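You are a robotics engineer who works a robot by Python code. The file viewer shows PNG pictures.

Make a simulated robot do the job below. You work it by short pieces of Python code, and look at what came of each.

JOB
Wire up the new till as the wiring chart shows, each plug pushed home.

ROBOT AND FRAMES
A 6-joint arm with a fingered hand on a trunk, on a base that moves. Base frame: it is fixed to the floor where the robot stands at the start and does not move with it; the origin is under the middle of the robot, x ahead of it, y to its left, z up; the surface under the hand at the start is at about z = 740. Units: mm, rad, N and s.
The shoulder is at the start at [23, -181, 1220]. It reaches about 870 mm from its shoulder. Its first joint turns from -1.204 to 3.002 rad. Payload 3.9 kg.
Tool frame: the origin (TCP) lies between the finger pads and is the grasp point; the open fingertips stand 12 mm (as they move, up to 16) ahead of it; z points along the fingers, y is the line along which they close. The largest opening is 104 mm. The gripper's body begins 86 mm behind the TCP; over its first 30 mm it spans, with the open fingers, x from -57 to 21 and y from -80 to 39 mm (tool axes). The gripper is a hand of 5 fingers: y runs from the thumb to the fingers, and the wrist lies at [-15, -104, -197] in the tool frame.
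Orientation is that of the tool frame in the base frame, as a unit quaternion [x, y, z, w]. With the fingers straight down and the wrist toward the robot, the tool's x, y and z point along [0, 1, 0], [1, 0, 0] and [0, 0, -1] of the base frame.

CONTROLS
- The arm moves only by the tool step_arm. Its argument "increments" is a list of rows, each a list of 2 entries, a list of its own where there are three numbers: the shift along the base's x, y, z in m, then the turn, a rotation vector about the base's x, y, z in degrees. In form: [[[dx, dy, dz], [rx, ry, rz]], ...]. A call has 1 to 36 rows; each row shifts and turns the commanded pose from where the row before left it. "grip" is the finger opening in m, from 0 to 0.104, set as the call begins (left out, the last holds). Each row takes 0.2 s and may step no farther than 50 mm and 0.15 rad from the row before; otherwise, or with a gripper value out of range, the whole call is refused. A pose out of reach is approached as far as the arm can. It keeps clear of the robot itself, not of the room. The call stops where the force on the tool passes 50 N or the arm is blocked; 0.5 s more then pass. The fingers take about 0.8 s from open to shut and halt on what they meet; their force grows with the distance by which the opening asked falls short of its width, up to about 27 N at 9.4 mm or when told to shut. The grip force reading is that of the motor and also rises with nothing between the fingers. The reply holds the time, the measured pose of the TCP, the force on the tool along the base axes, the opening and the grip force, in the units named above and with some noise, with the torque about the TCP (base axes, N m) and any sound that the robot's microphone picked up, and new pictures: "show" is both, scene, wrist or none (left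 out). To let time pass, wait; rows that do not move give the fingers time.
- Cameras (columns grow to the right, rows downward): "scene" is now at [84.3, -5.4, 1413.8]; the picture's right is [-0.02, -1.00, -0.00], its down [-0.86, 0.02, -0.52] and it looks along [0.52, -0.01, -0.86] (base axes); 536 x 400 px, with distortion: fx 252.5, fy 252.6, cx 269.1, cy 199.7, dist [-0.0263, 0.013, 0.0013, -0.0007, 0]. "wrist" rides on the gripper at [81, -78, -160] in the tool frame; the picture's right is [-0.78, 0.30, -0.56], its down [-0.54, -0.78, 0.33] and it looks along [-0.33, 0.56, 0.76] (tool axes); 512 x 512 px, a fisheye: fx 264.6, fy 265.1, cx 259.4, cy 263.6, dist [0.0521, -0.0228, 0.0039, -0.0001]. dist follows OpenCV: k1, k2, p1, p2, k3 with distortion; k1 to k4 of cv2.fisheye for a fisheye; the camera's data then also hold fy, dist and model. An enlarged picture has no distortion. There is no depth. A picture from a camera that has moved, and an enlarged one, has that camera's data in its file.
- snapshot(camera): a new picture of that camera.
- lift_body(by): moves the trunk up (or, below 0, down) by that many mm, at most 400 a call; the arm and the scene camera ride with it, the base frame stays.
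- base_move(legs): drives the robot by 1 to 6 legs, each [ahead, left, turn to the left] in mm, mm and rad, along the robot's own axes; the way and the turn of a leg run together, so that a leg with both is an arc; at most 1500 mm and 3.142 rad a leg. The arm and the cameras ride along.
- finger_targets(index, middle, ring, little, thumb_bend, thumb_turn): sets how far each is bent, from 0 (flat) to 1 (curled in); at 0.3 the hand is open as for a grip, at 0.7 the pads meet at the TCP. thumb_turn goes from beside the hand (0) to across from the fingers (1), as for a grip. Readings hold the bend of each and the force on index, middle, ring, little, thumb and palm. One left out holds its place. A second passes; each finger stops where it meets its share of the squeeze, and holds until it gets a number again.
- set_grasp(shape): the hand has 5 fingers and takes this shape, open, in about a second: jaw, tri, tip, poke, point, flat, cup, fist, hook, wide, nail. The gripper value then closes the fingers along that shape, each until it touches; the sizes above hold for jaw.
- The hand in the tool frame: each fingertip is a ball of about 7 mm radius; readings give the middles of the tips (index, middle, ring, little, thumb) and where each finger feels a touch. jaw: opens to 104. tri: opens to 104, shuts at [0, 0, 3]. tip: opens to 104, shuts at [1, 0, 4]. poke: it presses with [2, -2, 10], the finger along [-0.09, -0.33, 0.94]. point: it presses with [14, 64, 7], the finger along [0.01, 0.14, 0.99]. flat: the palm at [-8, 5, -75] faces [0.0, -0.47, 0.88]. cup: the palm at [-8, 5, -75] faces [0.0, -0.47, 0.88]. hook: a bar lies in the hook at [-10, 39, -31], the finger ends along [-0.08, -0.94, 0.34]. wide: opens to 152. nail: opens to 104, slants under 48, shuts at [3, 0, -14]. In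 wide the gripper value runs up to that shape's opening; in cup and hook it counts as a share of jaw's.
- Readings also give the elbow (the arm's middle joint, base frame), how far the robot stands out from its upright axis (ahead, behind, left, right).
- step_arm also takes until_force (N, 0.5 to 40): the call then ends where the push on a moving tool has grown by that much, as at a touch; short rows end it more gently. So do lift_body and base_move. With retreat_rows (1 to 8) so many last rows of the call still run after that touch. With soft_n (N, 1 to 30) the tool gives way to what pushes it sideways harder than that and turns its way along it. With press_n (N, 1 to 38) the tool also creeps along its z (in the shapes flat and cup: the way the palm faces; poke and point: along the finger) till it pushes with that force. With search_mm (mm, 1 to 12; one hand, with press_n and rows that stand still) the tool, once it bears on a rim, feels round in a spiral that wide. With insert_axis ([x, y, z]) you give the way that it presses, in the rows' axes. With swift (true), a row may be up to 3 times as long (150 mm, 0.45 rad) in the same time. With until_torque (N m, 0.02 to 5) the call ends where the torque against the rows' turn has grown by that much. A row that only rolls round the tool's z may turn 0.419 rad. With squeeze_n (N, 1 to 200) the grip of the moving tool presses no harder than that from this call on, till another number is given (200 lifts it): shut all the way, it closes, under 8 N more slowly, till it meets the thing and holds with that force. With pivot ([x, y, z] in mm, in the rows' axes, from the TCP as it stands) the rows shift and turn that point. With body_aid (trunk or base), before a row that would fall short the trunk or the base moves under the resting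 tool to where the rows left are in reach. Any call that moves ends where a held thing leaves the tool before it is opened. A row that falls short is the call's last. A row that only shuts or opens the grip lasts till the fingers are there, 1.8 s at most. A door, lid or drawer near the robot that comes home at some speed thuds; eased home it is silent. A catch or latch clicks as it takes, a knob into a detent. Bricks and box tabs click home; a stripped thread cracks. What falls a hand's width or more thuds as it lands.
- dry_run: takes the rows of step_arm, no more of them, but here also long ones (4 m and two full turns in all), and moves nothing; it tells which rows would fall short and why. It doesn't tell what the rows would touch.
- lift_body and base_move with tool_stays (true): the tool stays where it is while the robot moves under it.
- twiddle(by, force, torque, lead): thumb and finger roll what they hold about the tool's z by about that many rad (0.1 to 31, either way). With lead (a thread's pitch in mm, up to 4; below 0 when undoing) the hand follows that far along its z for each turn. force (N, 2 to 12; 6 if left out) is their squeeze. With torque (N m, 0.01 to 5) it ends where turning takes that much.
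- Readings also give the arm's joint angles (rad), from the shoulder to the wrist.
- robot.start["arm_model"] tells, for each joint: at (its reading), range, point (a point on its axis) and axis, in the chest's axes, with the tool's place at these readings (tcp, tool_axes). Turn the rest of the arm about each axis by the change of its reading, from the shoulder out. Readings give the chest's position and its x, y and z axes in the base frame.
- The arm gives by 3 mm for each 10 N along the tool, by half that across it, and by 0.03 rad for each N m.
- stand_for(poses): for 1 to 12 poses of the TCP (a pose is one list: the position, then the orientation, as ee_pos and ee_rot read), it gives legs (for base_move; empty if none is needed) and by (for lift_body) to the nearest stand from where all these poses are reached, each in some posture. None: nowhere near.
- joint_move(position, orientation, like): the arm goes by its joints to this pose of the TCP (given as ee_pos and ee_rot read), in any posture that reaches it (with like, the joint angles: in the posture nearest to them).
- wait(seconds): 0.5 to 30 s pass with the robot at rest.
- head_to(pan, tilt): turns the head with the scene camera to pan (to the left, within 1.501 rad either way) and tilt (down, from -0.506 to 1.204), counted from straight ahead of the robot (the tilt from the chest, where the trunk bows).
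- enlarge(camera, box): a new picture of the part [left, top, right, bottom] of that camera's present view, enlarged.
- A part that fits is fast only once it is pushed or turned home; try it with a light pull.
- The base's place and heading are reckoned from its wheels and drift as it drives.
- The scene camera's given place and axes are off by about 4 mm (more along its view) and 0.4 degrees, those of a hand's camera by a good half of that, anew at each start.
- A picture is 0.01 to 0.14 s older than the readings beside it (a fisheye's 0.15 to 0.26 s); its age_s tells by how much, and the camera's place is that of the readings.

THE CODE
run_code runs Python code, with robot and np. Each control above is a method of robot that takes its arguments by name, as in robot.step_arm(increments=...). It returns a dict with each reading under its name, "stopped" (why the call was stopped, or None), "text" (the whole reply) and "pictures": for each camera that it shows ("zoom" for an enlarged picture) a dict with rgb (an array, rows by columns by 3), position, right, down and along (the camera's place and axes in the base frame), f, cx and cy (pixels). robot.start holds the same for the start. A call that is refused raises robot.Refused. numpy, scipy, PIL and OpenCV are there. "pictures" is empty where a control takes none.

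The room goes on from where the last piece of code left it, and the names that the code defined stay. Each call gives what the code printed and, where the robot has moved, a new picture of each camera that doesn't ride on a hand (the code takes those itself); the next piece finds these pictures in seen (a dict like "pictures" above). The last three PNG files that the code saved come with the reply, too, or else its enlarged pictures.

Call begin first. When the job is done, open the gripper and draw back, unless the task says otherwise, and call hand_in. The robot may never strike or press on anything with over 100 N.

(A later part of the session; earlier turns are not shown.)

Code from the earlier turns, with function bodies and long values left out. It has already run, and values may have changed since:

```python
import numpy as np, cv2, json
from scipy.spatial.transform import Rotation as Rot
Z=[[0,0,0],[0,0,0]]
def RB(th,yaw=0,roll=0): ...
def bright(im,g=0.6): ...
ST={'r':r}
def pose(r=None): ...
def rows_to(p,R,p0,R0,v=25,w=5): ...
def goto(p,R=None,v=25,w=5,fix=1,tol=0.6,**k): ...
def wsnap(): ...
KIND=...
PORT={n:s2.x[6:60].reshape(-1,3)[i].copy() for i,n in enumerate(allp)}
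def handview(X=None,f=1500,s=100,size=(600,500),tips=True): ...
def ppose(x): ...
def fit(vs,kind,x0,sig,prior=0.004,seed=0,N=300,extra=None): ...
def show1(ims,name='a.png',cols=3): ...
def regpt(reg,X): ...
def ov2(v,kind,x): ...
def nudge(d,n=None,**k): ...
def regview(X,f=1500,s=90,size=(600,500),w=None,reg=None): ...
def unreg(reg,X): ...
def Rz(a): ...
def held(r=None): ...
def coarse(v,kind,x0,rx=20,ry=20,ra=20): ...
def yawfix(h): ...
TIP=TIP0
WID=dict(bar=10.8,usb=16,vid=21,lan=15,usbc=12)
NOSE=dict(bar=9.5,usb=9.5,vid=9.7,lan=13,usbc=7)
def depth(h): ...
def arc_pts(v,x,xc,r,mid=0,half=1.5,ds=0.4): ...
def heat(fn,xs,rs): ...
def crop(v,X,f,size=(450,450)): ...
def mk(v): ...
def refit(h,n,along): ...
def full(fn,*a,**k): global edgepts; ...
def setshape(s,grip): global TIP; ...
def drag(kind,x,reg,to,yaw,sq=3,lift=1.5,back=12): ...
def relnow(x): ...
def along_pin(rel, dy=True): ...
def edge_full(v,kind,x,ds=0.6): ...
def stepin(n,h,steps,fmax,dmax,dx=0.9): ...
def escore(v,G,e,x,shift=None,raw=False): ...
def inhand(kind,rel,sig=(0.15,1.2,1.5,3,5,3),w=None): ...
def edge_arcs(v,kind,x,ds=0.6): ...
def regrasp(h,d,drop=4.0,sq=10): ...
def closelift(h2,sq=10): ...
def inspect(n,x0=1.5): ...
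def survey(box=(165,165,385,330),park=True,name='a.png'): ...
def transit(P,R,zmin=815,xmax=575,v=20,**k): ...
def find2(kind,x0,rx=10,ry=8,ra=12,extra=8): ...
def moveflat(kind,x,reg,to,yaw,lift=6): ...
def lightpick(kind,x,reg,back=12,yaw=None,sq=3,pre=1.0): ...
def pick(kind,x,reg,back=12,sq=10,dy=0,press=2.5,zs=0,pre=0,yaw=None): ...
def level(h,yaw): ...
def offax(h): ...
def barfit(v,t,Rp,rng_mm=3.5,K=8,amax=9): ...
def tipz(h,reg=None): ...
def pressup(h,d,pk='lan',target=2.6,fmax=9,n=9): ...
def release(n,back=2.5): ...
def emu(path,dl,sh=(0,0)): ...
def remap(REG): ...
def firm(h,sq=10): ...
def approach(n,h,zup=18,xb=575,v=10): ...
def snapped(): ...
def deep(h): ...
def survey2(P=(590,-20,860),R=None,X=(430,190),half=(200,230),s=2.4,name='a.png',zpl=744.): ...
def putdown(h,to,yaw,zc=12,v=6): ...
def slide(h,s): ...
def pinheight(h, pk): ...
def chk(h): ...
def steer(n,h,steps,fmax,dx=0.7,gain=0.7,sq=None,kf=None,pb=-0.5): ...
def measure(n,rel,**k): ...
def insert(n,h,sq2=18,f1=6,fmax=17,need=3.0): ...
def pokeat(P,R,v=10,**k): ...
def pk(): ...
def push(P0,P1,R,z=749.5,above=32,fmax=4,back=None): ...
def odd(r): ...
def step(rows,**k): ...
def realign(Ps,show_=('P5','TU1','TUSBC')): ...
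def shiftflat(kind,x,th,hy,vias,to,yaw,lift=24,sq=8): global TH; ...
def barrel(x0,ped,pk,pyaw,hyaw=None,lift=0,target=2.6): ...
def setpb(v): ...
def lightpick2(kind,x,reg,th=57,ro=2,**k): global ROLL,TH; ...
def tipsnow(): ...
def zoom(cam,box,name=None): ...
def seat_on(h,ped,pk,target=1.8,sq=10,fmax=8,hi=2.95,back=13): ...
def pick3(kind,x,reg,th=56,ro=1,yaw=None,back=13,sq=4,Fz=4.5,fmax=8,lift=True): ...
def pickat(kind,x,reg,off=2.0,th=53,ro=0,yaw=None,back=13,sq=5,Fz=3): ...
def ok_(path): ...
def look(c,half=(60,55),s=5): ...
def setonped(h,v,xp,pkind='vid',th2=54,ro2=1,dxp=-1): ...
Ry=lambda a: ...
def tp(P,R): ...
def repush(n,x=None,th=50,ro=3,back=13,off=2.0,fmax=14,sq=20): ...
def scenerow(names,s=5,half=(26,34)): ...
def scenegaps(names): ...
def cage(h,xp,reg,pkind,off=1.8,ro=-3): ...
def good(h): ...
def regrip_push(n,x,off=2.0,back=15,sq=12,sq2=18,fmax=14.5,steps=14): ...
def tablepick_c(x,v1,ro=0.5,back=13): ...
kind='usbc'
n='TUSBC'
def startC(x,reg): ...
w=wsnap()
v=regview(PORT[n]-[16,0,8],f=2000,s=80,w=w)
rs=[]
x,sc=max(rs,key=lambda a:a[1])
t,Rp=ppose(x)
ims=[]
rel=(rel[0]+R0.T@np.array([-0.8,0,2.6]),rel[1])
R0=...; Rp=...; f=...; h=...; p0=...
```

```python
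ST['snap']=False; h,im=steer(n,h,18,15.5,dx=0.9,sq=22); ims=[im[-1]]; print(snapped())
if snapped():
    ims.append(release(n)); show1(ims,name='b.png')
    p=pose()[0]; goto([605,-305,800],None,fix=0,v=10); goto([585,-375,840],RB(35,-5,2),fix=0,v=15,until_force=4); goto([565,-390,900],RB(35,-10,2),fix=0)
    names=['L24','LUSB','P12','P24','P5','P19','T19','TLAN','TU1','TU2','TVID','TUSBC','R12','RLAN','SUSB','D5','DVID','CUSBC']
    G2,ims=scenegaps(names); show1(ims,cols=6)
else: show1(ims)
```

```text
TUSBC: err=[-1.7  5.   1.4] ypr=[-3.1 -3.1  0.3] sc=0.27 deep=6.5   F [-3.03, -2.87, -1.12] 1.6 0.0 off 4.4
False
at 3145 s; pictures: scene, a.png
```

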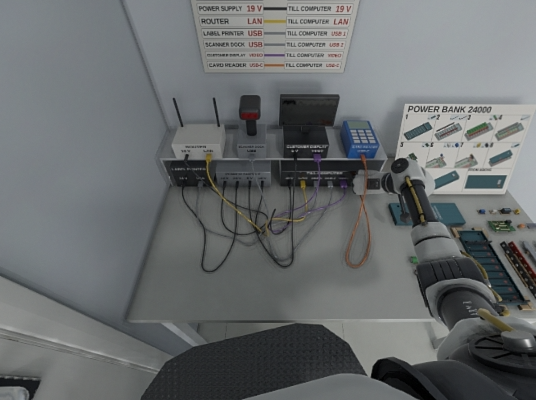

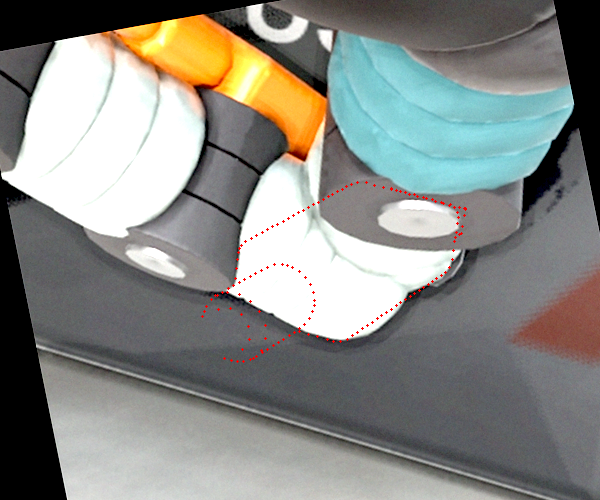

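```python
i0=bright(regview(PORT[n]-[16,0,-5],f=1500,s=110)['rgb'])
r=step([Z]*4,grip=0.012); r=step([Z]*4,grip=0.020); ST['r']=robot.wait(seconds=0.6); print(ST['r']['mean force'],ST['r']['finger forces'])
def fitmouth():
    w=wsnap(); v=regview(PORT[n]-[16,0,2],f=2000,s=80,w=w); rs=[]
    for pt in (-28,-15,0,15):
        for yw in (-12,0,12):
            Rp=ppose(np.array([0,0,0,yw,pt,0.]))[1]; t=PORT[n]+[1,0,0]-Rp@[5,0,0]
            rs.append(fit([v],kind,np.r_[t,yw,pt,0],[1,1,1.2,5,5,6],prior=0.001,N=100))
    x,sc=max(rs,key=lambda a:a[1]); t,Rp=ppose(x); print(x,sc,'nose tip',t+Rp@[5,0,0]-PORT[n]); return x,sc,v
x,sc,v=fitmouth(); a,b=tipsnow(); print(a-PORT[n],b-PORT[n])
show1([i0,ov2(v,kind,x),bright(wsnap()['rgb'])])
```

```text
[0.08, 0.01, -0.16] [0.0, 0.0, 0.0, 0.0, 0.0, 0.0]
[ 641.92 -292.66  771.83  -26.94   22.39   -9.98] 0.2661116269221516 nose tip [ 0.03 -1.48  0.11]
[-16.7   15.09  -4.08] [-15.99 -19.46   1.8 ]
at 3150 s; pictures: scene, a.png
```

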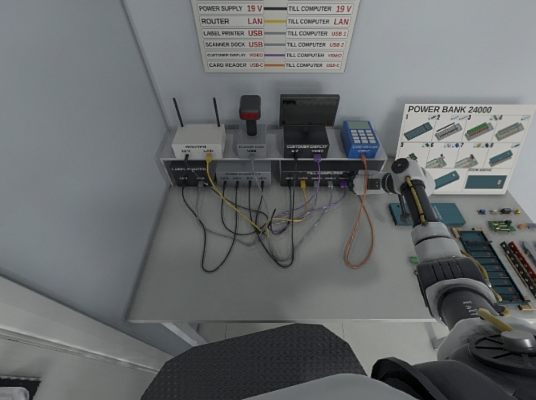

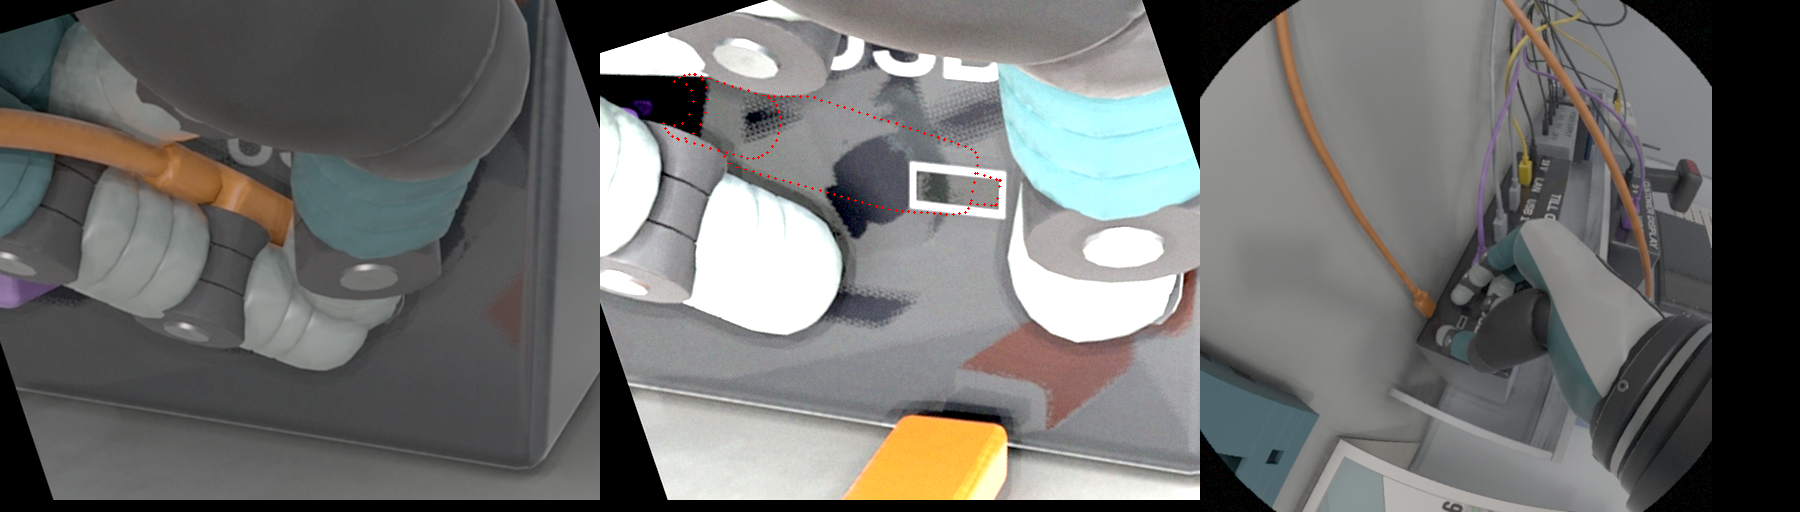

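```python
ims=[]; nudge([-12,-4,18],n=4); R=RB(42,8,4); goto(np.array([612,-297,790.])-R@TIP,R,fix=0,v=8,grip=0.019,until_force=4); ST['r']=robot.wait(seconds=0.5)
v1=regview([628,-293,744],f=1600,s=100,size=(500,420)); x,sc=coarse(v1,kind,np.array([641,-292,743.5,0,0,0]),4,8,20); print(x,sc); ims.append(ov2(v1,kind,x)); show1(ims); assert sc>0.45
t,Rp=ppose(x); C=t+Rp@[-15,0,0]; hy=max(x[3]+4,8); R=RB(54,hy,1); r=goto(C+[-4,0,24]-R@TIP,R,fix=0,v=8,until_force=3); ST['r']=robot.wait(seconds=0.5); print(ST['r']['mean force'])
v2=regview(C,f=1900,s=75,size=(500,420)); x,sc=fit([v1,v2],kind,x,[1.0,1.2,0.3,2,0,0],prior=0.002); print(x,sc); xo2=x.copy(); ims.append(ov2(v2,kind,x))
def startC(x,reg,hy):
    h=pick3(kind,x,reg,th=58,ro=1,yaw=hy,back=15,sq=4.5,Fz=6,fmax=9); ims.append(h['im']); rel=h['rel']
    if h['sc']<0.4: print('poor fit')
    R=Rz(-h['x'][3])@Ry(5)@h['R0']; nz=rel[0]+rel[1]@[NOSE[kind],0,0]; P=PORT[n]+[-5,1.0,-1.5]-R@nz; p=pose()[0]; M=p+[-7,0,14]
    step(rows_to(M,R,p,pose()[1],8,5)+rows_to(P,R,M,R,9,5)+[Z,Z]); assert held(),'lost'
    h=measure(n,rel); depth(h); ims.append(h['im'])
    for i in range(2):
        e=h['err']; nudge([e[0]-2.0 if i==0 else e[0]-1.2,e[1],e[2]],n=1); h=measure(n,h['rel']); print(offax(h)); assert held(),'lost'
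        if np.abs(h['err'][1:]).max()<0.7: break
    e=h['err']; nudge([max(e[0]+0.5,0),e[1],e[2]],n=2)
    for i in range(4):
        r=step([[[0.001,0,0],[0,0,0]],Z,Z]); F=r['mean force']; print('  F',F,r['finger forces'][0],r['finger_gap'])
        if F[0]<-2.2 or not held(): break
    h=measure(n,h['rel']); depth(h); ims.append(h['im']); return h
try: h=startC(x,v2['reg'],hy)
except Exception as e: print('fail',repr(e)); ims.append(handview()['rgb'])
show1(ims)
```

```text
[ 638.47 -296.2   743.5     6.25    0.      0.  ] 0.6920720613408782
[0.13, -0.13, 0.1]
[ 638.52 -296.07  743.36    6.17    0.      0.  ] 0.6823875376829869
fail KeyError('mean force')
at 3166 s; pictures: scene, a.png
```

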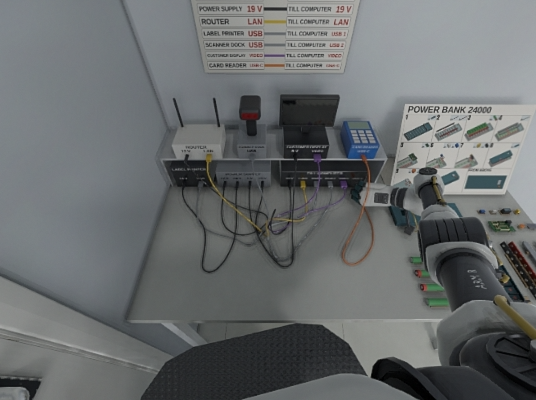

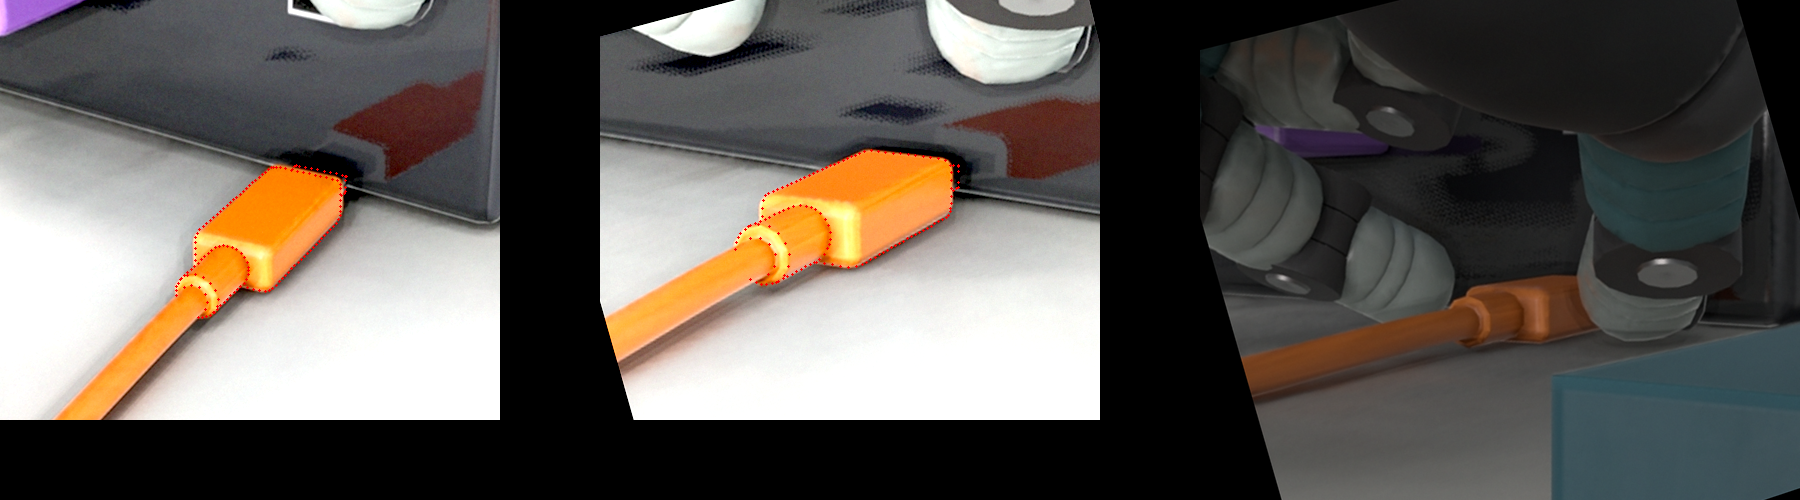

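```python
print(ST['r']['text']); ST['r']=robot.wait(seconds=0.5); print(ST['r']['mean force'],ST['r']['finger forces'],tipsnow())
p,R0=pose(); print(p+R0@[81,-78,-160])
z=zoom('scene',[330,150,450,270]); show1([cv2.resize(bright(z['rgb']),(600,600)),bright(wsnap()['rgb'])])
```

```text
time_s: 3165.6
ee_pos: [617.4, -295.5, 748.5]
ee_rot: [-0.073, 0.871, 0.052, 0.483]
wrist_force: [-0.3, -0.1, 0.7]
wrist_torque: [-0.01, -0.01, 0.03]
finger_gap: 16.5
gripper_force: 0.0
shape: tip
bend: [0.62, 0.93, 0.95, 0.96, 0.64, 1.0]
finger forces: [0.0, 0.0, 0.0, 0.1, 0.6, 0.0]
fingertips: [[1.5, 16.7, 3.7], [-8.4, -3.9, -46.8], [-25.1, -7.0, -55.6], [-35.6, -7.8, -62.8], [-1.0, -17.3, 2.9]]
touch: [-, -, -, -, [2.9, -20.4, 11.5]]
joint angles: [0.763, 0.621, 0.0, 0.417, 1.7, -1.208, -2.946]
elbow: [245.2, -293.0, 1037.3]
out of reach, approached as far as the arm can: row 1 (row 1: the arm is stretched; short by 3.0 mm and 0.0 rad)
joints allow a turn about the tool's z of: [0.0, -0.873]
trunk travel left (down, up): [-326.0, 132.0]
robot x, y, heading: [-45.1, 25.8, 0.2]
stands out: [601.0, 298.0, 295.0, 607.0]
chest position: [-61.4, 22.0, 1221.2]
chest axes: [[0.9782, 0.2022, -0.0479], [-0.2023, 0.9793, 0.0037], [0.0476, 0.0061, 0.9988]]
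head pan, tilt: [-0.211, 0.85]
stops so far: 2
[-0.27, 0.07, 0.46] [0.0, 0.0, 0.0, 0.0, 0.9, 0.0] (array([ 618.18, -277.67,  748.43]), array([ 623.35, -311.53,  750.12]))
[ 455.58 -404.26  762.64]
at 3167 s; pictures: scene, a.png
```

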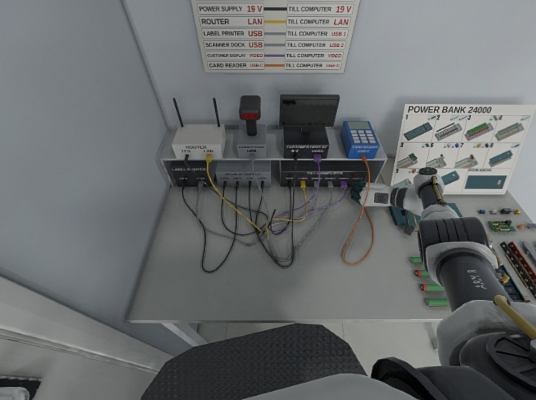

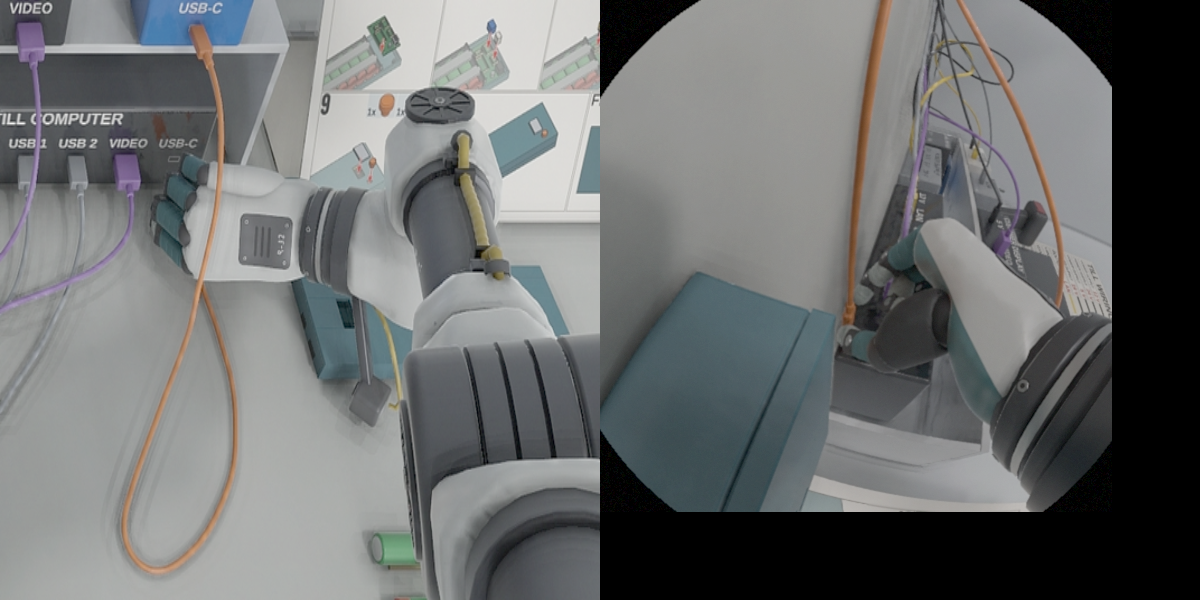

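```python
ims=[]
def startC2(x):
    r=step([Z]*4,grip=0.0,squeeze_n=4.5); rel=along_pin(relnow(x)); r=step([[[-0.002,0,0.003],[0,0,0]]]*2+[Z]*2); assert held(),'not held'
    h=inhand(kind,rel); depth(h); ims.append(h['im']); rel=h['rel']
    R=Rz(-h['x'][3])@Ry(np.clip(3-h['x'][4],0,8))@h['R0']; nz=rel[0]+rel[1]@[NOSE[kind],0,0]; P=PORT[n]+[-5,1.0,-1.5]-R@nz; p=pose()[0]; M=p+[-5,0,14]
    r=step(rows_to(M,R,p,pose()[1],8,5)+rows_to(P,R,M,R,9,5)+[Z,Z]); print(odd(r)); assert held(),'lost'
    h=measure(n,rel); depth(h); ims.append(h['im'])
    for i in range(2):
        e=h['err']; nudge([e[0]-2.0 if i==0 else e[0]-1.2,e[1],e[2]],n=1); h=measure(n,h['rel']); print(offax(h)); assert held(),'lost'
        if np.abs(h['err'][1:]).max()<0.7: break
    e=h['err']; nudge([max(e[0]+0.5,0),e[1],e[2]],n=2)
    for i in range(4):
        r=step([[[0.001,0,0],[0,0,0]],Z,Z]); F=r['mean force']; print('  F',F,r['finger forces'][0],r['finger_gap'])
        if F[0]<-2.2 or not held(): break
    h=measure(n,h['rel']); depth(h); ims.append(h['im']); return h
try: h=startC2(xo2)
except Exception as e: print('fail',repr(e)); ims.append(handview()['rgb'])
a,b=tipsnow(); print(a-PORT[n],b-PORT[n]); show1(ims)
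```

```text
tips at -16.1 along, off axis [-0.12  0.49  6.39] ypr [ 9.1  -0.39  3.07] sc 0.54 d 22.5
["joints allow a turn about the tool's z of: [1.222, -1.396]"]
 TUSBC: err=[ 2.9 -1.6  0.3] ypr=[0.7 1.2 5. ] sc=0.58 deep=-6.3 tips at -15.9 along, off axis [0.14 0.06 6.64] ypr [0.71 1.23 4.97] sc 0.58 d 22.5
 TUSBC: err=[ 1.4 -0.1 -0.5] ypr=[1.1 1.6 4.9] sc=0.59 deep=-1.26.506851611218198
  F [-2.1, 0.29, 0.25] 0.0 0.0
 TUSBC: err=[-0.8  1.3  0.2] ypr=[ 3.4  5.7 11.1] sc=0.36 deep=3.4 tips at -17.5 along, off axis [0.24 4.98 5.31] ypr [ 3.43  5.73 11.06] sc 0.36 d 10.3
[-23.93   7.55   5.96] [-23.22  -2.42   8.98]
at 3176 s; pictures: scene, a.png
```

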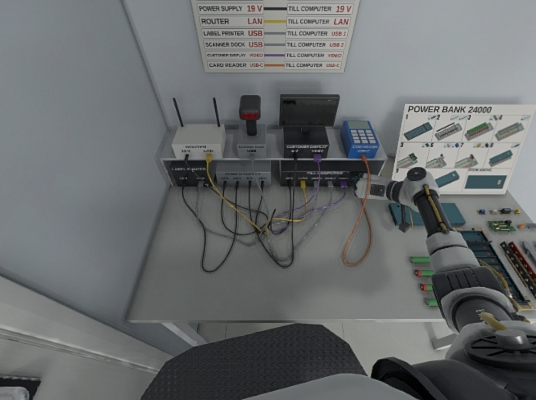

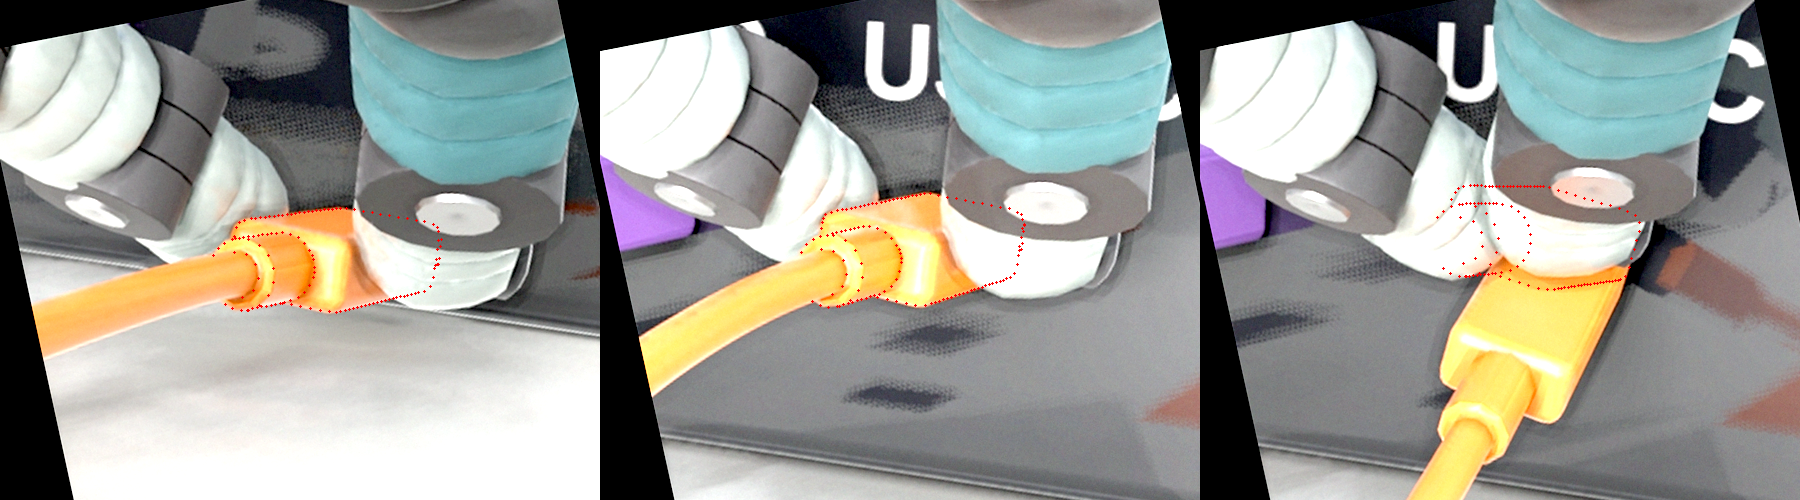

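```python
ims=[]; r=step([Z]*3,grip=0.018); print(r['mean force'],r['finger forces'])
x,sc,v=fitmouth(); ims.append(ov2(v,kind,x)); show1(ims); t,Rp=ppose(x); assert sc>0.45 and np.linalg.norm(t+Rp@[5,0,0]-PORT[n])<5
C0=t+Rp@[-14,0,2.0]; R=RB(57,np.clip(x[3]*0.5,-3,6),4); a,b=tipsnow(); p0,R0=pose(); f=np.array(ST['r']['fingertips']); m=(f[0]+f[4])/2; e=C0-(a+b)/2
goto(p0+R0@m+[e[0],e[1],max(e[2]+6,-3)]-R@m,R,v=4,w=3,fix=0)
for i in range(5):
    a,b=tipsnow(); e=C0-(a+b)/2
    if abs(e[2])<0.5 and abs(e[1])<1.0 and abs(e[0])<1.2: break
    nudge(np.clip(e,-4,4)*(np.abs(e)>[1.2,1.0,0.5]))
print(e,a-b,ST['r']['mean force']); r=step([Z]*4,grip=0,squeeze_n=7); assert held()
h=measure(n,along_pin(relnow(x))); h=measure(n,h['rel']); depth(h); ims.append(h['im'])
for k in range(3):
    if np.abs(h['x'][3:5]).max()<3: break
    p0,R0=pose(); thn=50-Rot.from_matrix(R0@RB(50,0,4).T).as_rotvec(degrees=True)[1]; frac=0.6 if k==0 else 1.0
    Rfull=Rz(-h['x'][3]*frac)@Ry(-h['x'][4]*frac)
    f=np.array(ST['r']['fingertips']); m=(f[0]+f[4])/2; pin_=p0+R0@m; nose=p0+R0@(h['rel'][0]+h['rel'][1]@[NOSE[kind]-1.5,0,0])
    pin2=nose+Rfull@(pin_-nose)+np.array([0.3,np.clip(h['err'][1],-0.5,0.5),np.clip(h['err'][2],-0.5,0.5)])
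    R=Rz(-h['x'][3]*frac*0.7)@Ry(np.clip(-h['x'][4]*frac,-5,max(thn-47,0)))@R0
    r=goto(pin2-R@m,R,v=2,w=2,fix=0); ST['r']=robot.wait(seconds=0.5); assert held()
    Rp=Rfull@R0@h['rel'][1]; tt=pin2+Rfull@(p0+R0@h['rel'][0]-pin_); p1,R1=pose(); h=measure(n,(R1.T@(tt-pin2)+m,R1.T@Rp)); h=measure(n,h['rel']); depth(h); print('  F',ST['r']['mean force']); ims.append(h['im'])
a,b=tipsnow(); print(a-PORT[n],b-PORT[n],ST['r']['finger forces'],ST['r']['touch']); show1(ims)
```

```text
[0.07, 0.25, 0.09] [0.0, 0.0, 0.1, 0.0, 0.0, 0.1]
[ 640.99 -293.8   768.48    6.21  -21.09   13.33] 0.5779261502216599 nose tip [-0.38 -0.03  0.46]
[-0.99 -0.09  0.14] [-1.6  32.63  1.63] [0.12, -0.13, 0.19]
 TUSBC: err=[-1.7 -0.7 -0.2] ypr=[  8.8 -19.5   9.6] sc=0.59 deep=0.5 TUSBC: err=[-1.7 -0.9 -0.2] ypr=[  9.  -19.5   8.9] sc=0.59 deep=0.1 tips at -14.2 along, off axis [-0.34 -1.05  1.41] ypr [  8.99 -19.48   8.94] sc 0.59 d 23.1
 TUSBC: err=[-0.8  1.2  0.2] ypr=[ 2.  -8.8 10.9] sc=0.58 deep=2.5 TUSBC: err=[-0.8  1.2  0.1] ypr=[ 1.9 -8.8 10.5] sc=0.58 deep=2.7 tips at -14.5 along, off axis [-0.21 -0.8   1.52] ypr [ 1.89 -8.83 10.52] sc 0.58 d 22.7
  F [-1.14, 0.0, -0.21]
 TUSBC: err=[-1.1  0.6  0.1] ypr=[-0.9 -0.4  8.8] sc=0.59 deep=2.0 TUSBC: err=[-1.1  0.7  0.1] ypr=[-0.9 -0.4  8.5] sc=0.59 deep=2.1 tips at -14.6 along, off axis [-0.02 -0.48  2.11] ypr [-0.94 -0.43  8.47] sc 0.59 d 21.9
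  F [-0.21, -0.71, -0.36]
[-19.41  10.21   1.4 ] [-21.51 -11.75   2.3 ] [5.8, 0.0, 0.0, 0.0, 6.2, 0.1] [[1.2, 5.1, 4.3], None, None, None, [0.0, -7.5, 2.1]]
at 3192 s; pictures: scene, a.png
```

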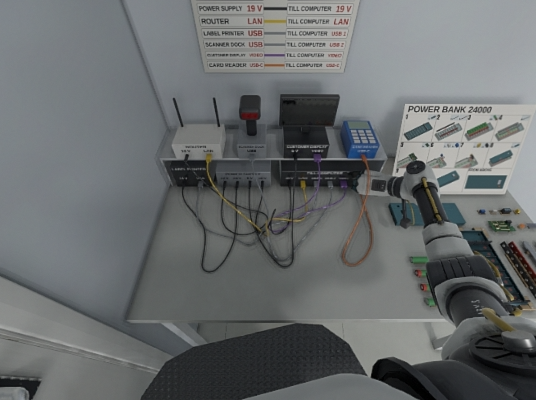

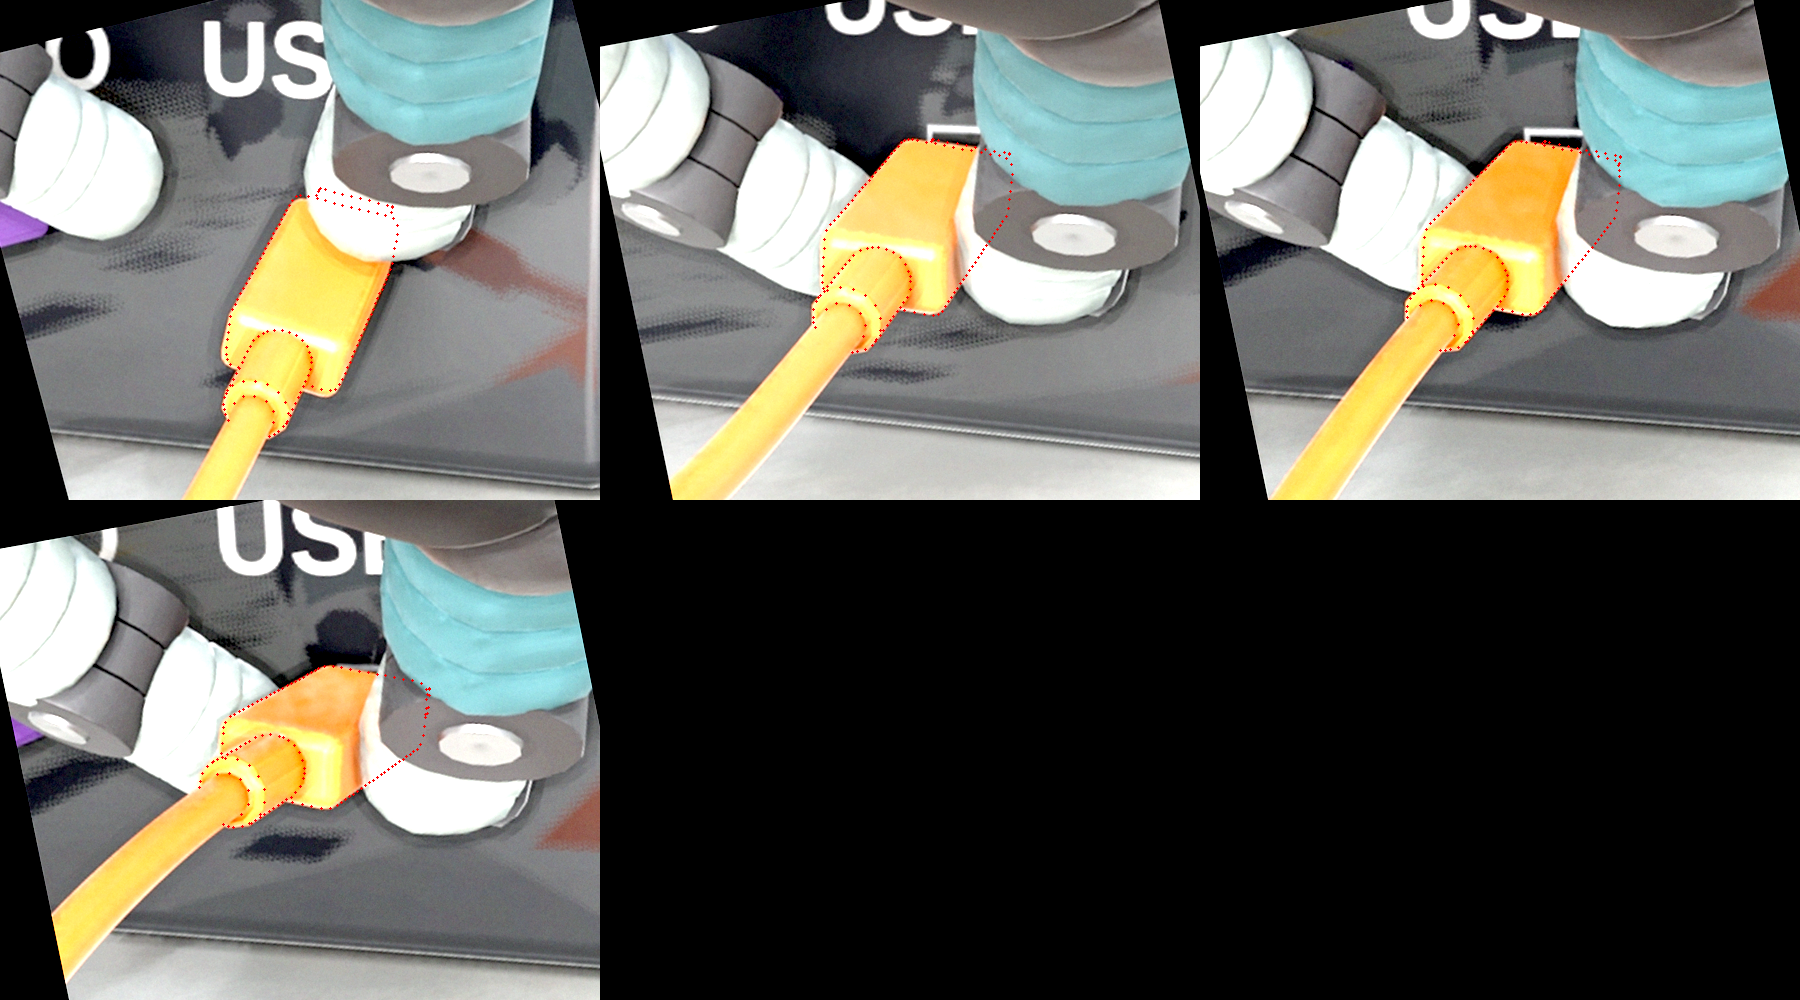

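```python
ST['snap']=False; h,im=steer(n,h,10,6,dx=0.8,sq=10); ims=[im[-1]]
if held() and not snapped() and abs(h['x'][5])<6.5:
    h,im=steer(n,h,16,15,dx=0.9,sq=16); ims.append(im[-1])
print(snapped())
if snapped():
    ims.append(release(n)); show1(ims,name='b.png')
    p=pose()[0]; goto([605,-305,800],None,fix=0,v=10); goto([585,-375,840],RB(35,-5,2),fix=0,v=15,until_force=4); goto([565,-390,900],RB(35,-10,2),fix=0)
    names=['L24','LUSB','P12','P24','P5','P19','T19','TLAN','TU1','TU2','TVID','TUSBC','R12','RLAN','SUSB','D5','DVID','CUSBC']
    G2,ims=scenegaps(names); show1(ims,cols=6)
else: show1(ims)
```

```text
TUSBC: err=[-2.4  0.3  0.4] ypr=[ 0.3 -0.7  5.8] sc=0.59 deep=2.5   F [-1.58, -0.25, -0.76] 9.0 9.0 off 1.9
 TUSBC: err=[-2.4  0.1  0.4] ypr=[ 0.7 -0.7  4.5] sc=0.58 deep=2.2   F [-1.58, 0.18, -0.4] 8.9 8.8 off 1.9
 TUSBC: err=[-2.5  0.8  0.2] ypr=[-1.2 -3.3  5.3] sc=0.58 deep=3.7   F [-2.93, -0.54, -0.22] 9.0 9.3 off 2.2
 TUSBC: err=[-2.7  0.6  0.4] ypr=[-1.3 -2.3  6.3] sc=0.58 deep=3.4   F [-3.44, 0.23, -0.3] 9.3 9.3 off 2.4
 TUSBC: err=[-3.3  0.2  0.5] ypr=[-1.5 -2.3  6.3] sc=0.57 deep=3.2   F [-4.72, 0.56, -0.85] 9.5 9.3 off 1.8
 TUSBC: err=[-3.6 -0.1  0.6] ypr=[-0.9 -2.4  6.5] sc=0.57 deep=2.8   F [-5.81, 0.81, -0.75] 10.0 9.0 off 2.0
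 TUSBC: err=[-4.  -0.3  0.8] ypr=[-1.6 -3.2  6.6] sc=0.57 deep=2.8   F [-6.62, 1.08, -0.91] 10.2 9.3 off 2.3
False
at 3200 s; pictures: scene, a.png
```

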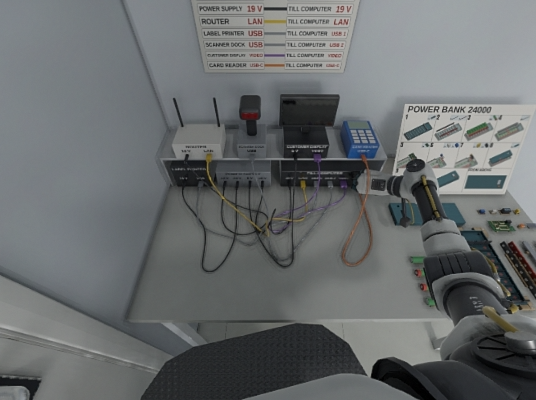

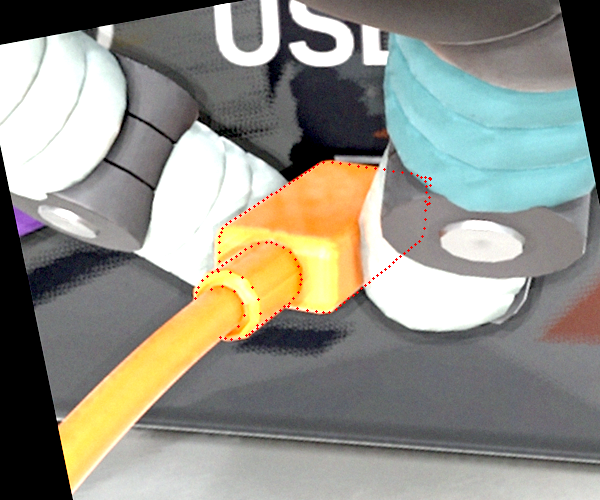

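```python
p0,R0=pose(); f=np.array(ST['r']['fingertips']); m=(f[0]+f[4])/2; c=p0+R0@m-[0,0,2]
r=step([[[0,0,0],[-1.5,0,0]]]*2+[Z],pivot=[float(a) for a in c-p0]); h=measure(n,h['rel']); print()
h,im=steer(n,h,16,15,dx=0.9,sq=14); ims=[im[-1]]
print(snapped())
if snapped():
    ims.append(release(n)); show1(ims,name='b.png')
    p=pose()[0]; goto([605,-305,800],None,fix=0,v=10); goto([585,-375,840],RB(35,-5,2),fix=0,v=15,until_force=4); goto([565,-390,900],RB(35,-10,2),fix=0)
    names=['L24','LUSB','P12','P24','P5','P19','T19','TLAN','TU1','TU2','TVID','TUSBC','R12','RLAN','SUSB','D5','DVID','CUSBC']
    G2,ims=scenegaps(names); show1(ims,cols=6)
else: show1(ims)
```

```text
TUSBC: err=[-4.1  0.1  0.5] ypr=[-1.7 -3.1  4.1] sc=0.52 deep=3.7
 TUSBC: err=[-4.9 -0.1  0.5] ypr=[-4.2 -2.4  1.6] sc=0.58 deep=4.2   F [-7.88, 1.12, -0.79] 14.5 13.6 off 2.1
 TUSBC: err=[-6.1 -0.8  0.7] ypr=[-3.9 -3.1  2. ] sc=0.55 deep=4.0   F [-8.59, 1.28, -0.64] 14.5 13.6 off 2.2
 TUSBC: err=[-6.1 -0.8  0.6] ypr=[-3.8 -3.3  1.9] sc=0.58 deep=4.1   F [-8.31, 1.23, -0.8] 14.5 13.7 off 2.2
 TUSBC: err=[-6.6 -1.   0.8] ypr=[-3.9 -4.3  1.5] sc=0.57 deep=4.3   F [-9.05, 1.33, -1.16] 14.7 13.7 off 2.2
 TUSBC: err=[-7.  -1.1  0.7] ypr=[-4.1 -3.9  1.2] sc=0.55 deep=4.5   F [-9.23, 1.18, -1.1] 14.7 14.0 off 2.4
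 TUSBC: err=[-6.3 -0.4  0.6] ypr=[-4.5 -5.1  2. ] sc=0.57 deep=5.1   F [-10.06, 1.26, -1.2] 14.6 14.0 off 2.3
   >> heard: snap
 TUSBC: err=[-11.1  -2.    1. ] ypr=[-3.5 -1.1 -2.2] sc=0.54 deep=6.9   F [-4.81, 0.37, -0.97] 11.3 11.7 off 3.1
True
 home F [-7.29, 0.21, -0.7]
 seated TUSBC gap [ 1.77 -0.18 -0.19] [-3.01 -2.4  -1.73] 0.68
L24    gap  -0.8 dy  -4.1 yaw   1.4 sc 0.44
LUSB   gap  -1.4 dy  -2.5 yaw  -0.5 sc 0.51
P12    gap  -1.9 dy  -2.2 yaw  -1.1 sc 0.48
P24    gap   0.1 dy  -1.6 yaw  -1.2 sc 0.43
P5     gap  -3.7 dy  -1.2 yaw  -0.6 sc 0.55
P19    gap  -3.0 dy  -0.7 yaw  -1.4 sc 0.57
T19    gap  -2.2 dy  -1.0 yaw  -0.2 sc 0.42
TLAN   gap  -2.2 dy   0.7 yaw   1.0 sc 0.69
TU1    gap  -3.5 dy   1.3 yaw  -3.1 sc 0.41
TU2    gap  -3.7 dy   1.2 yaw  -0.3 sc 0.62
TVID   gap  -4.3 dy   1.4 yaw  -1.7 sc 0.59
TUSBC  gap  -1.8 dy   1.9 yaw  -2.2 sc 0.60
R12    gap  -1.3 dy  -3.6 yaw   0.8 sc 0.62
RLAN   gap  -1.7 dy  -2.4 yaw   0.4 sc 0.49
SUSB   gap  -1.4 dy  -0.6 yaw   3.1 sc 0.33
D5     gap  -3.3 dy  -0.9 yaw   1.5 sc 0.37
DVID   gap  -3.2 dy   1.3 yaw   0.1 sc 0.54
CUSBC  gap  -3.2 dy   2.3 yaw   4.3 sc 0.59
at 3220 s; pictures: scene, b.png, a.png
```

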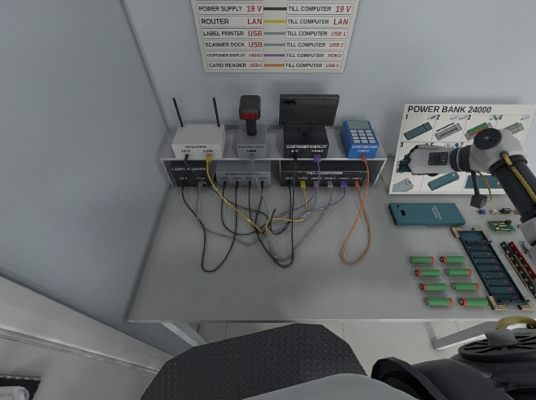

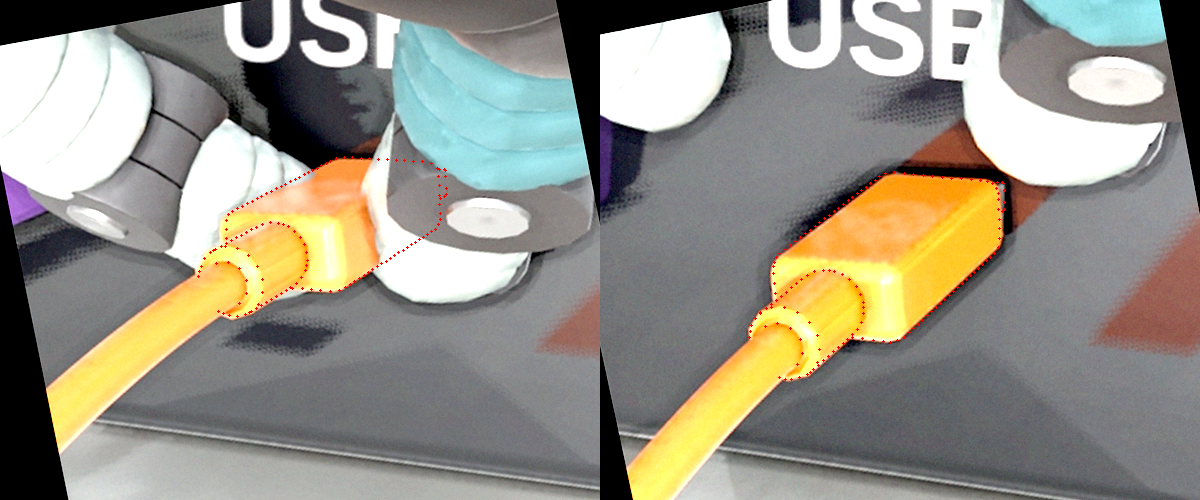

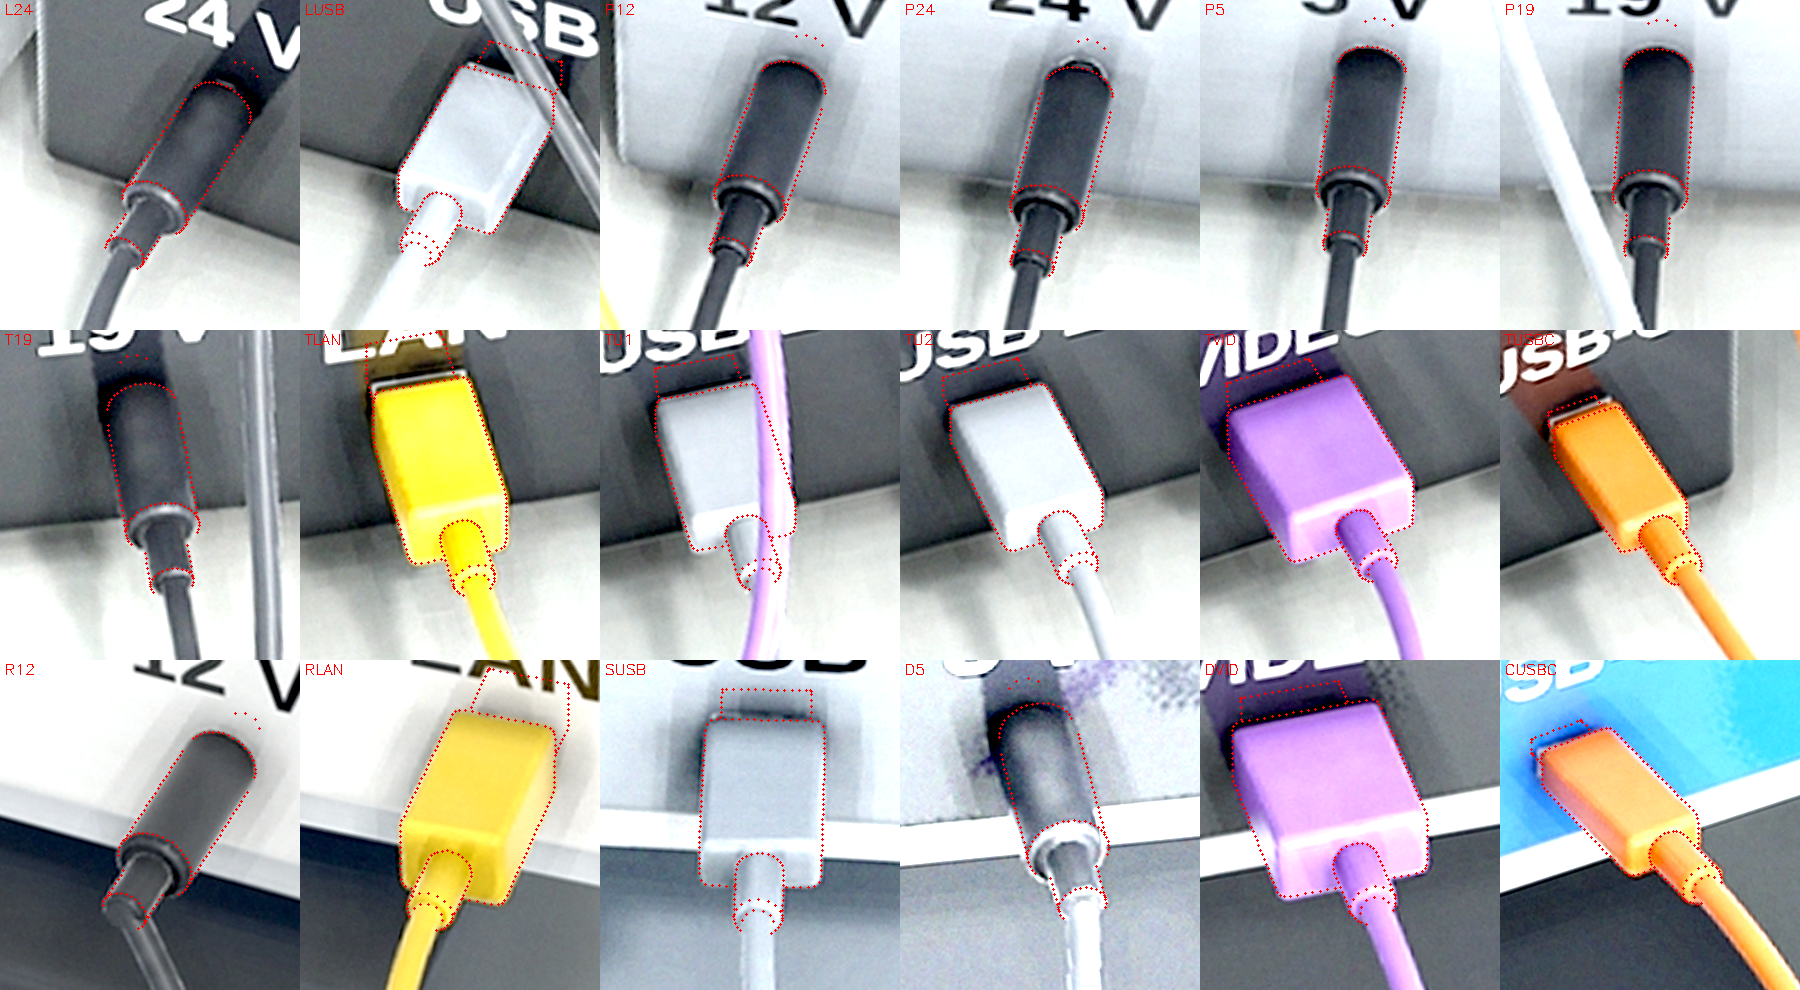

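```python
def repush2(n,th=54,ro=2,yaw=0,back=16,off=2.1,fmax=12.5,sq=15,g0=1.5):
    k=KIND[n]; R=RB(th,yaw,ro); C0=PORT[n]+[-back-2,0,off]; op=(WID[k]+8)/1000
    r=goto(C0+[-4,0,20]-R@TIP,R,fix=0,v=8,w=4,grip=op,until_force=4); ST['r']=robot.wait(seconds=0.5); assert not r['stopped'],'stopped'
    v=regview(PORT[n]-[14,0,0],f=2400,s=64); x,sc=fit([v],k,np.r_[PORT[n]-[g0,0,0],-0.3,0,0],[1.0,0.2,0.2,1.5,1.5,0.7 if k!='bar' else 0],prior=0.001,N=120); print(n,'before',PORT[n]-x[:3],x[3:],round(sc,2),ST['r']['mean force']); ims=[ov2(v,k,x)]
    if sc<0.3: x=np.r_[PORT[n]-[g0,0,0],-0.3,0,0]
    t,Rp=ppose(x); C0=t+Rp@[-back,0,0]+[0,0,off]; C=unreg(v['reg'],C0)
    goto(C+[0,0,4]-R@TIP,R,fix=0,v=6,until_force=3)
    for i in range(4):
        a,b=tipsnow(); e=C0-(a+b)/2; F=np.array(ST['r']['mean force'])
        if (abs(e[2])<0.6 and abs(e[1])<0.8 and abs(e[0])<1.6) or np.linalg.norm(F)>3.5: break
        nudge(np.clip(e,-4,4)*(np.abs(e)>[1.2,0.6,0.5]))
    print(' tips err',e,F); assert abs(e[2])<1.6 and abs(e[1])<2,'off'
    r=step([Z]*4,grip=0.0,squeeze_n=sq); assert held(); log=[]
    for i in range(14):
        F=np.array(r.get('mean force') or [0,0,0]); d=np.clip(F*[0,0.25,0.25],-0.5,0.5)+[1.0 if F[0]>-9 else 0.7,0,0]
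        r=step([[[float(a) for a in d/1000],[0,0,0]],Z,Z,Z]); F=r.get('mean force') or [0,0,0]; log.append(round(F[0],1))
        if F[0]<-fmax or not held() or r['stopped']: break
    print(' push',log,F,'held',held()); r=step([[[-0.0015,0,0],[0,0,0]],Z,Z]); print(' eased',r.get('mean force'))
    r=step([Z]*4,grip=op+0.002); nudge([-8,0,20]); ST['r']=robot.wait(seconds=0.5)
    v=regview(PORT[n]-[14,0,0],f=2400,s=64); x,sc=fit([v],k,np.r_[PORT[n]-[0.7,0,0],-0.3,0,0],[1.0,0.2,0.2,1.5,1.5,0.7 if k!='bar' else 0],prior=0.001,N=120); print(' after',PORT[n]-x[:3],x[3:],round(sc,2)); ims.append(ov2(v,k,x))
    return ims
ims=[]
try:
    goto([585,-375,830],RB(45,0,2),fix=0,v=15,grip=0.02); goto([610,-300,797],RB(54,0,2),fix=0,v=10,until_force=4)
    ims+=repush2('TUSBC',back=15,off=2.3,sq=14)
    # out to the right, over the top, down between the orange and purple cables
    goto([600,-305,800],None,fix=0,v=10); goto([585,-375,840],RB(40,0,2),fix=0,v=15,until_force=4); goto([585,-375,935],None,fix=0,v=20); goto([580,-190,935],RB(50,0,2),fix=0,v=20)
    r=goto([590,-190,805],RB(54,0,2),fix=0,v=12,until_force=4); assert not r['stopped']
    r=goto([612,-105,797],RB(54,0,2),fix=0,v=8,until_force=3); ST['r']=robot.wait(seconds=0.5); print(ST['r']['mean force']); assert not r['stopped']
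    ims+=repush2('TLAN',off=2.5,sq=20)
except Exception as e: print('fail',repr(e))
z=zoom('scene',[235,130,375,270]); show1(ims+[cv2.resize(bright(z['rgb']),(500,500))])
```

```text
TUSBC before [ 1.62 -0.07 -0.11] [-2.95 -2.04 -2.35] 0.7 [0.14, -0.26, -0.03]
 tips err [-1.1  -0.41  0.52] [0.03 0.1  0.01]
 push [-4.1, -4.2, -6.2] [-6.17, -2.31, 0.01] held False
 eased [-5.03, -2.75, -0.06]
 after [ 1.88 -0.22 -0.54] [-1.38  1.85  0.65] 0.73
[0.06, -0.18, -0.05]
TLAN before [ 1.81 -0.06 -0.18] [ 1.4  -0.9   0.37] 0.66 [-0.39, -0.06, -0.45]
 tips err [-0.26 -0.43 -0.24] [0.14 0.22 0.01]
 push [0.6, -2.1, -4.3, -4.4, -5.9, -7.7, -8.7, -9.1, -9.2, -9.1, -11.3, -12.2, -13.8] [-13.79, 0.66, 0.29] held True
 eased [-11.14, 0.53, 0.37]
 after [-0.05 -0.01 -0.11] [-0.41 -0.22  1.15] 0.64
at 3285 s; pictures: scene, a.png
```

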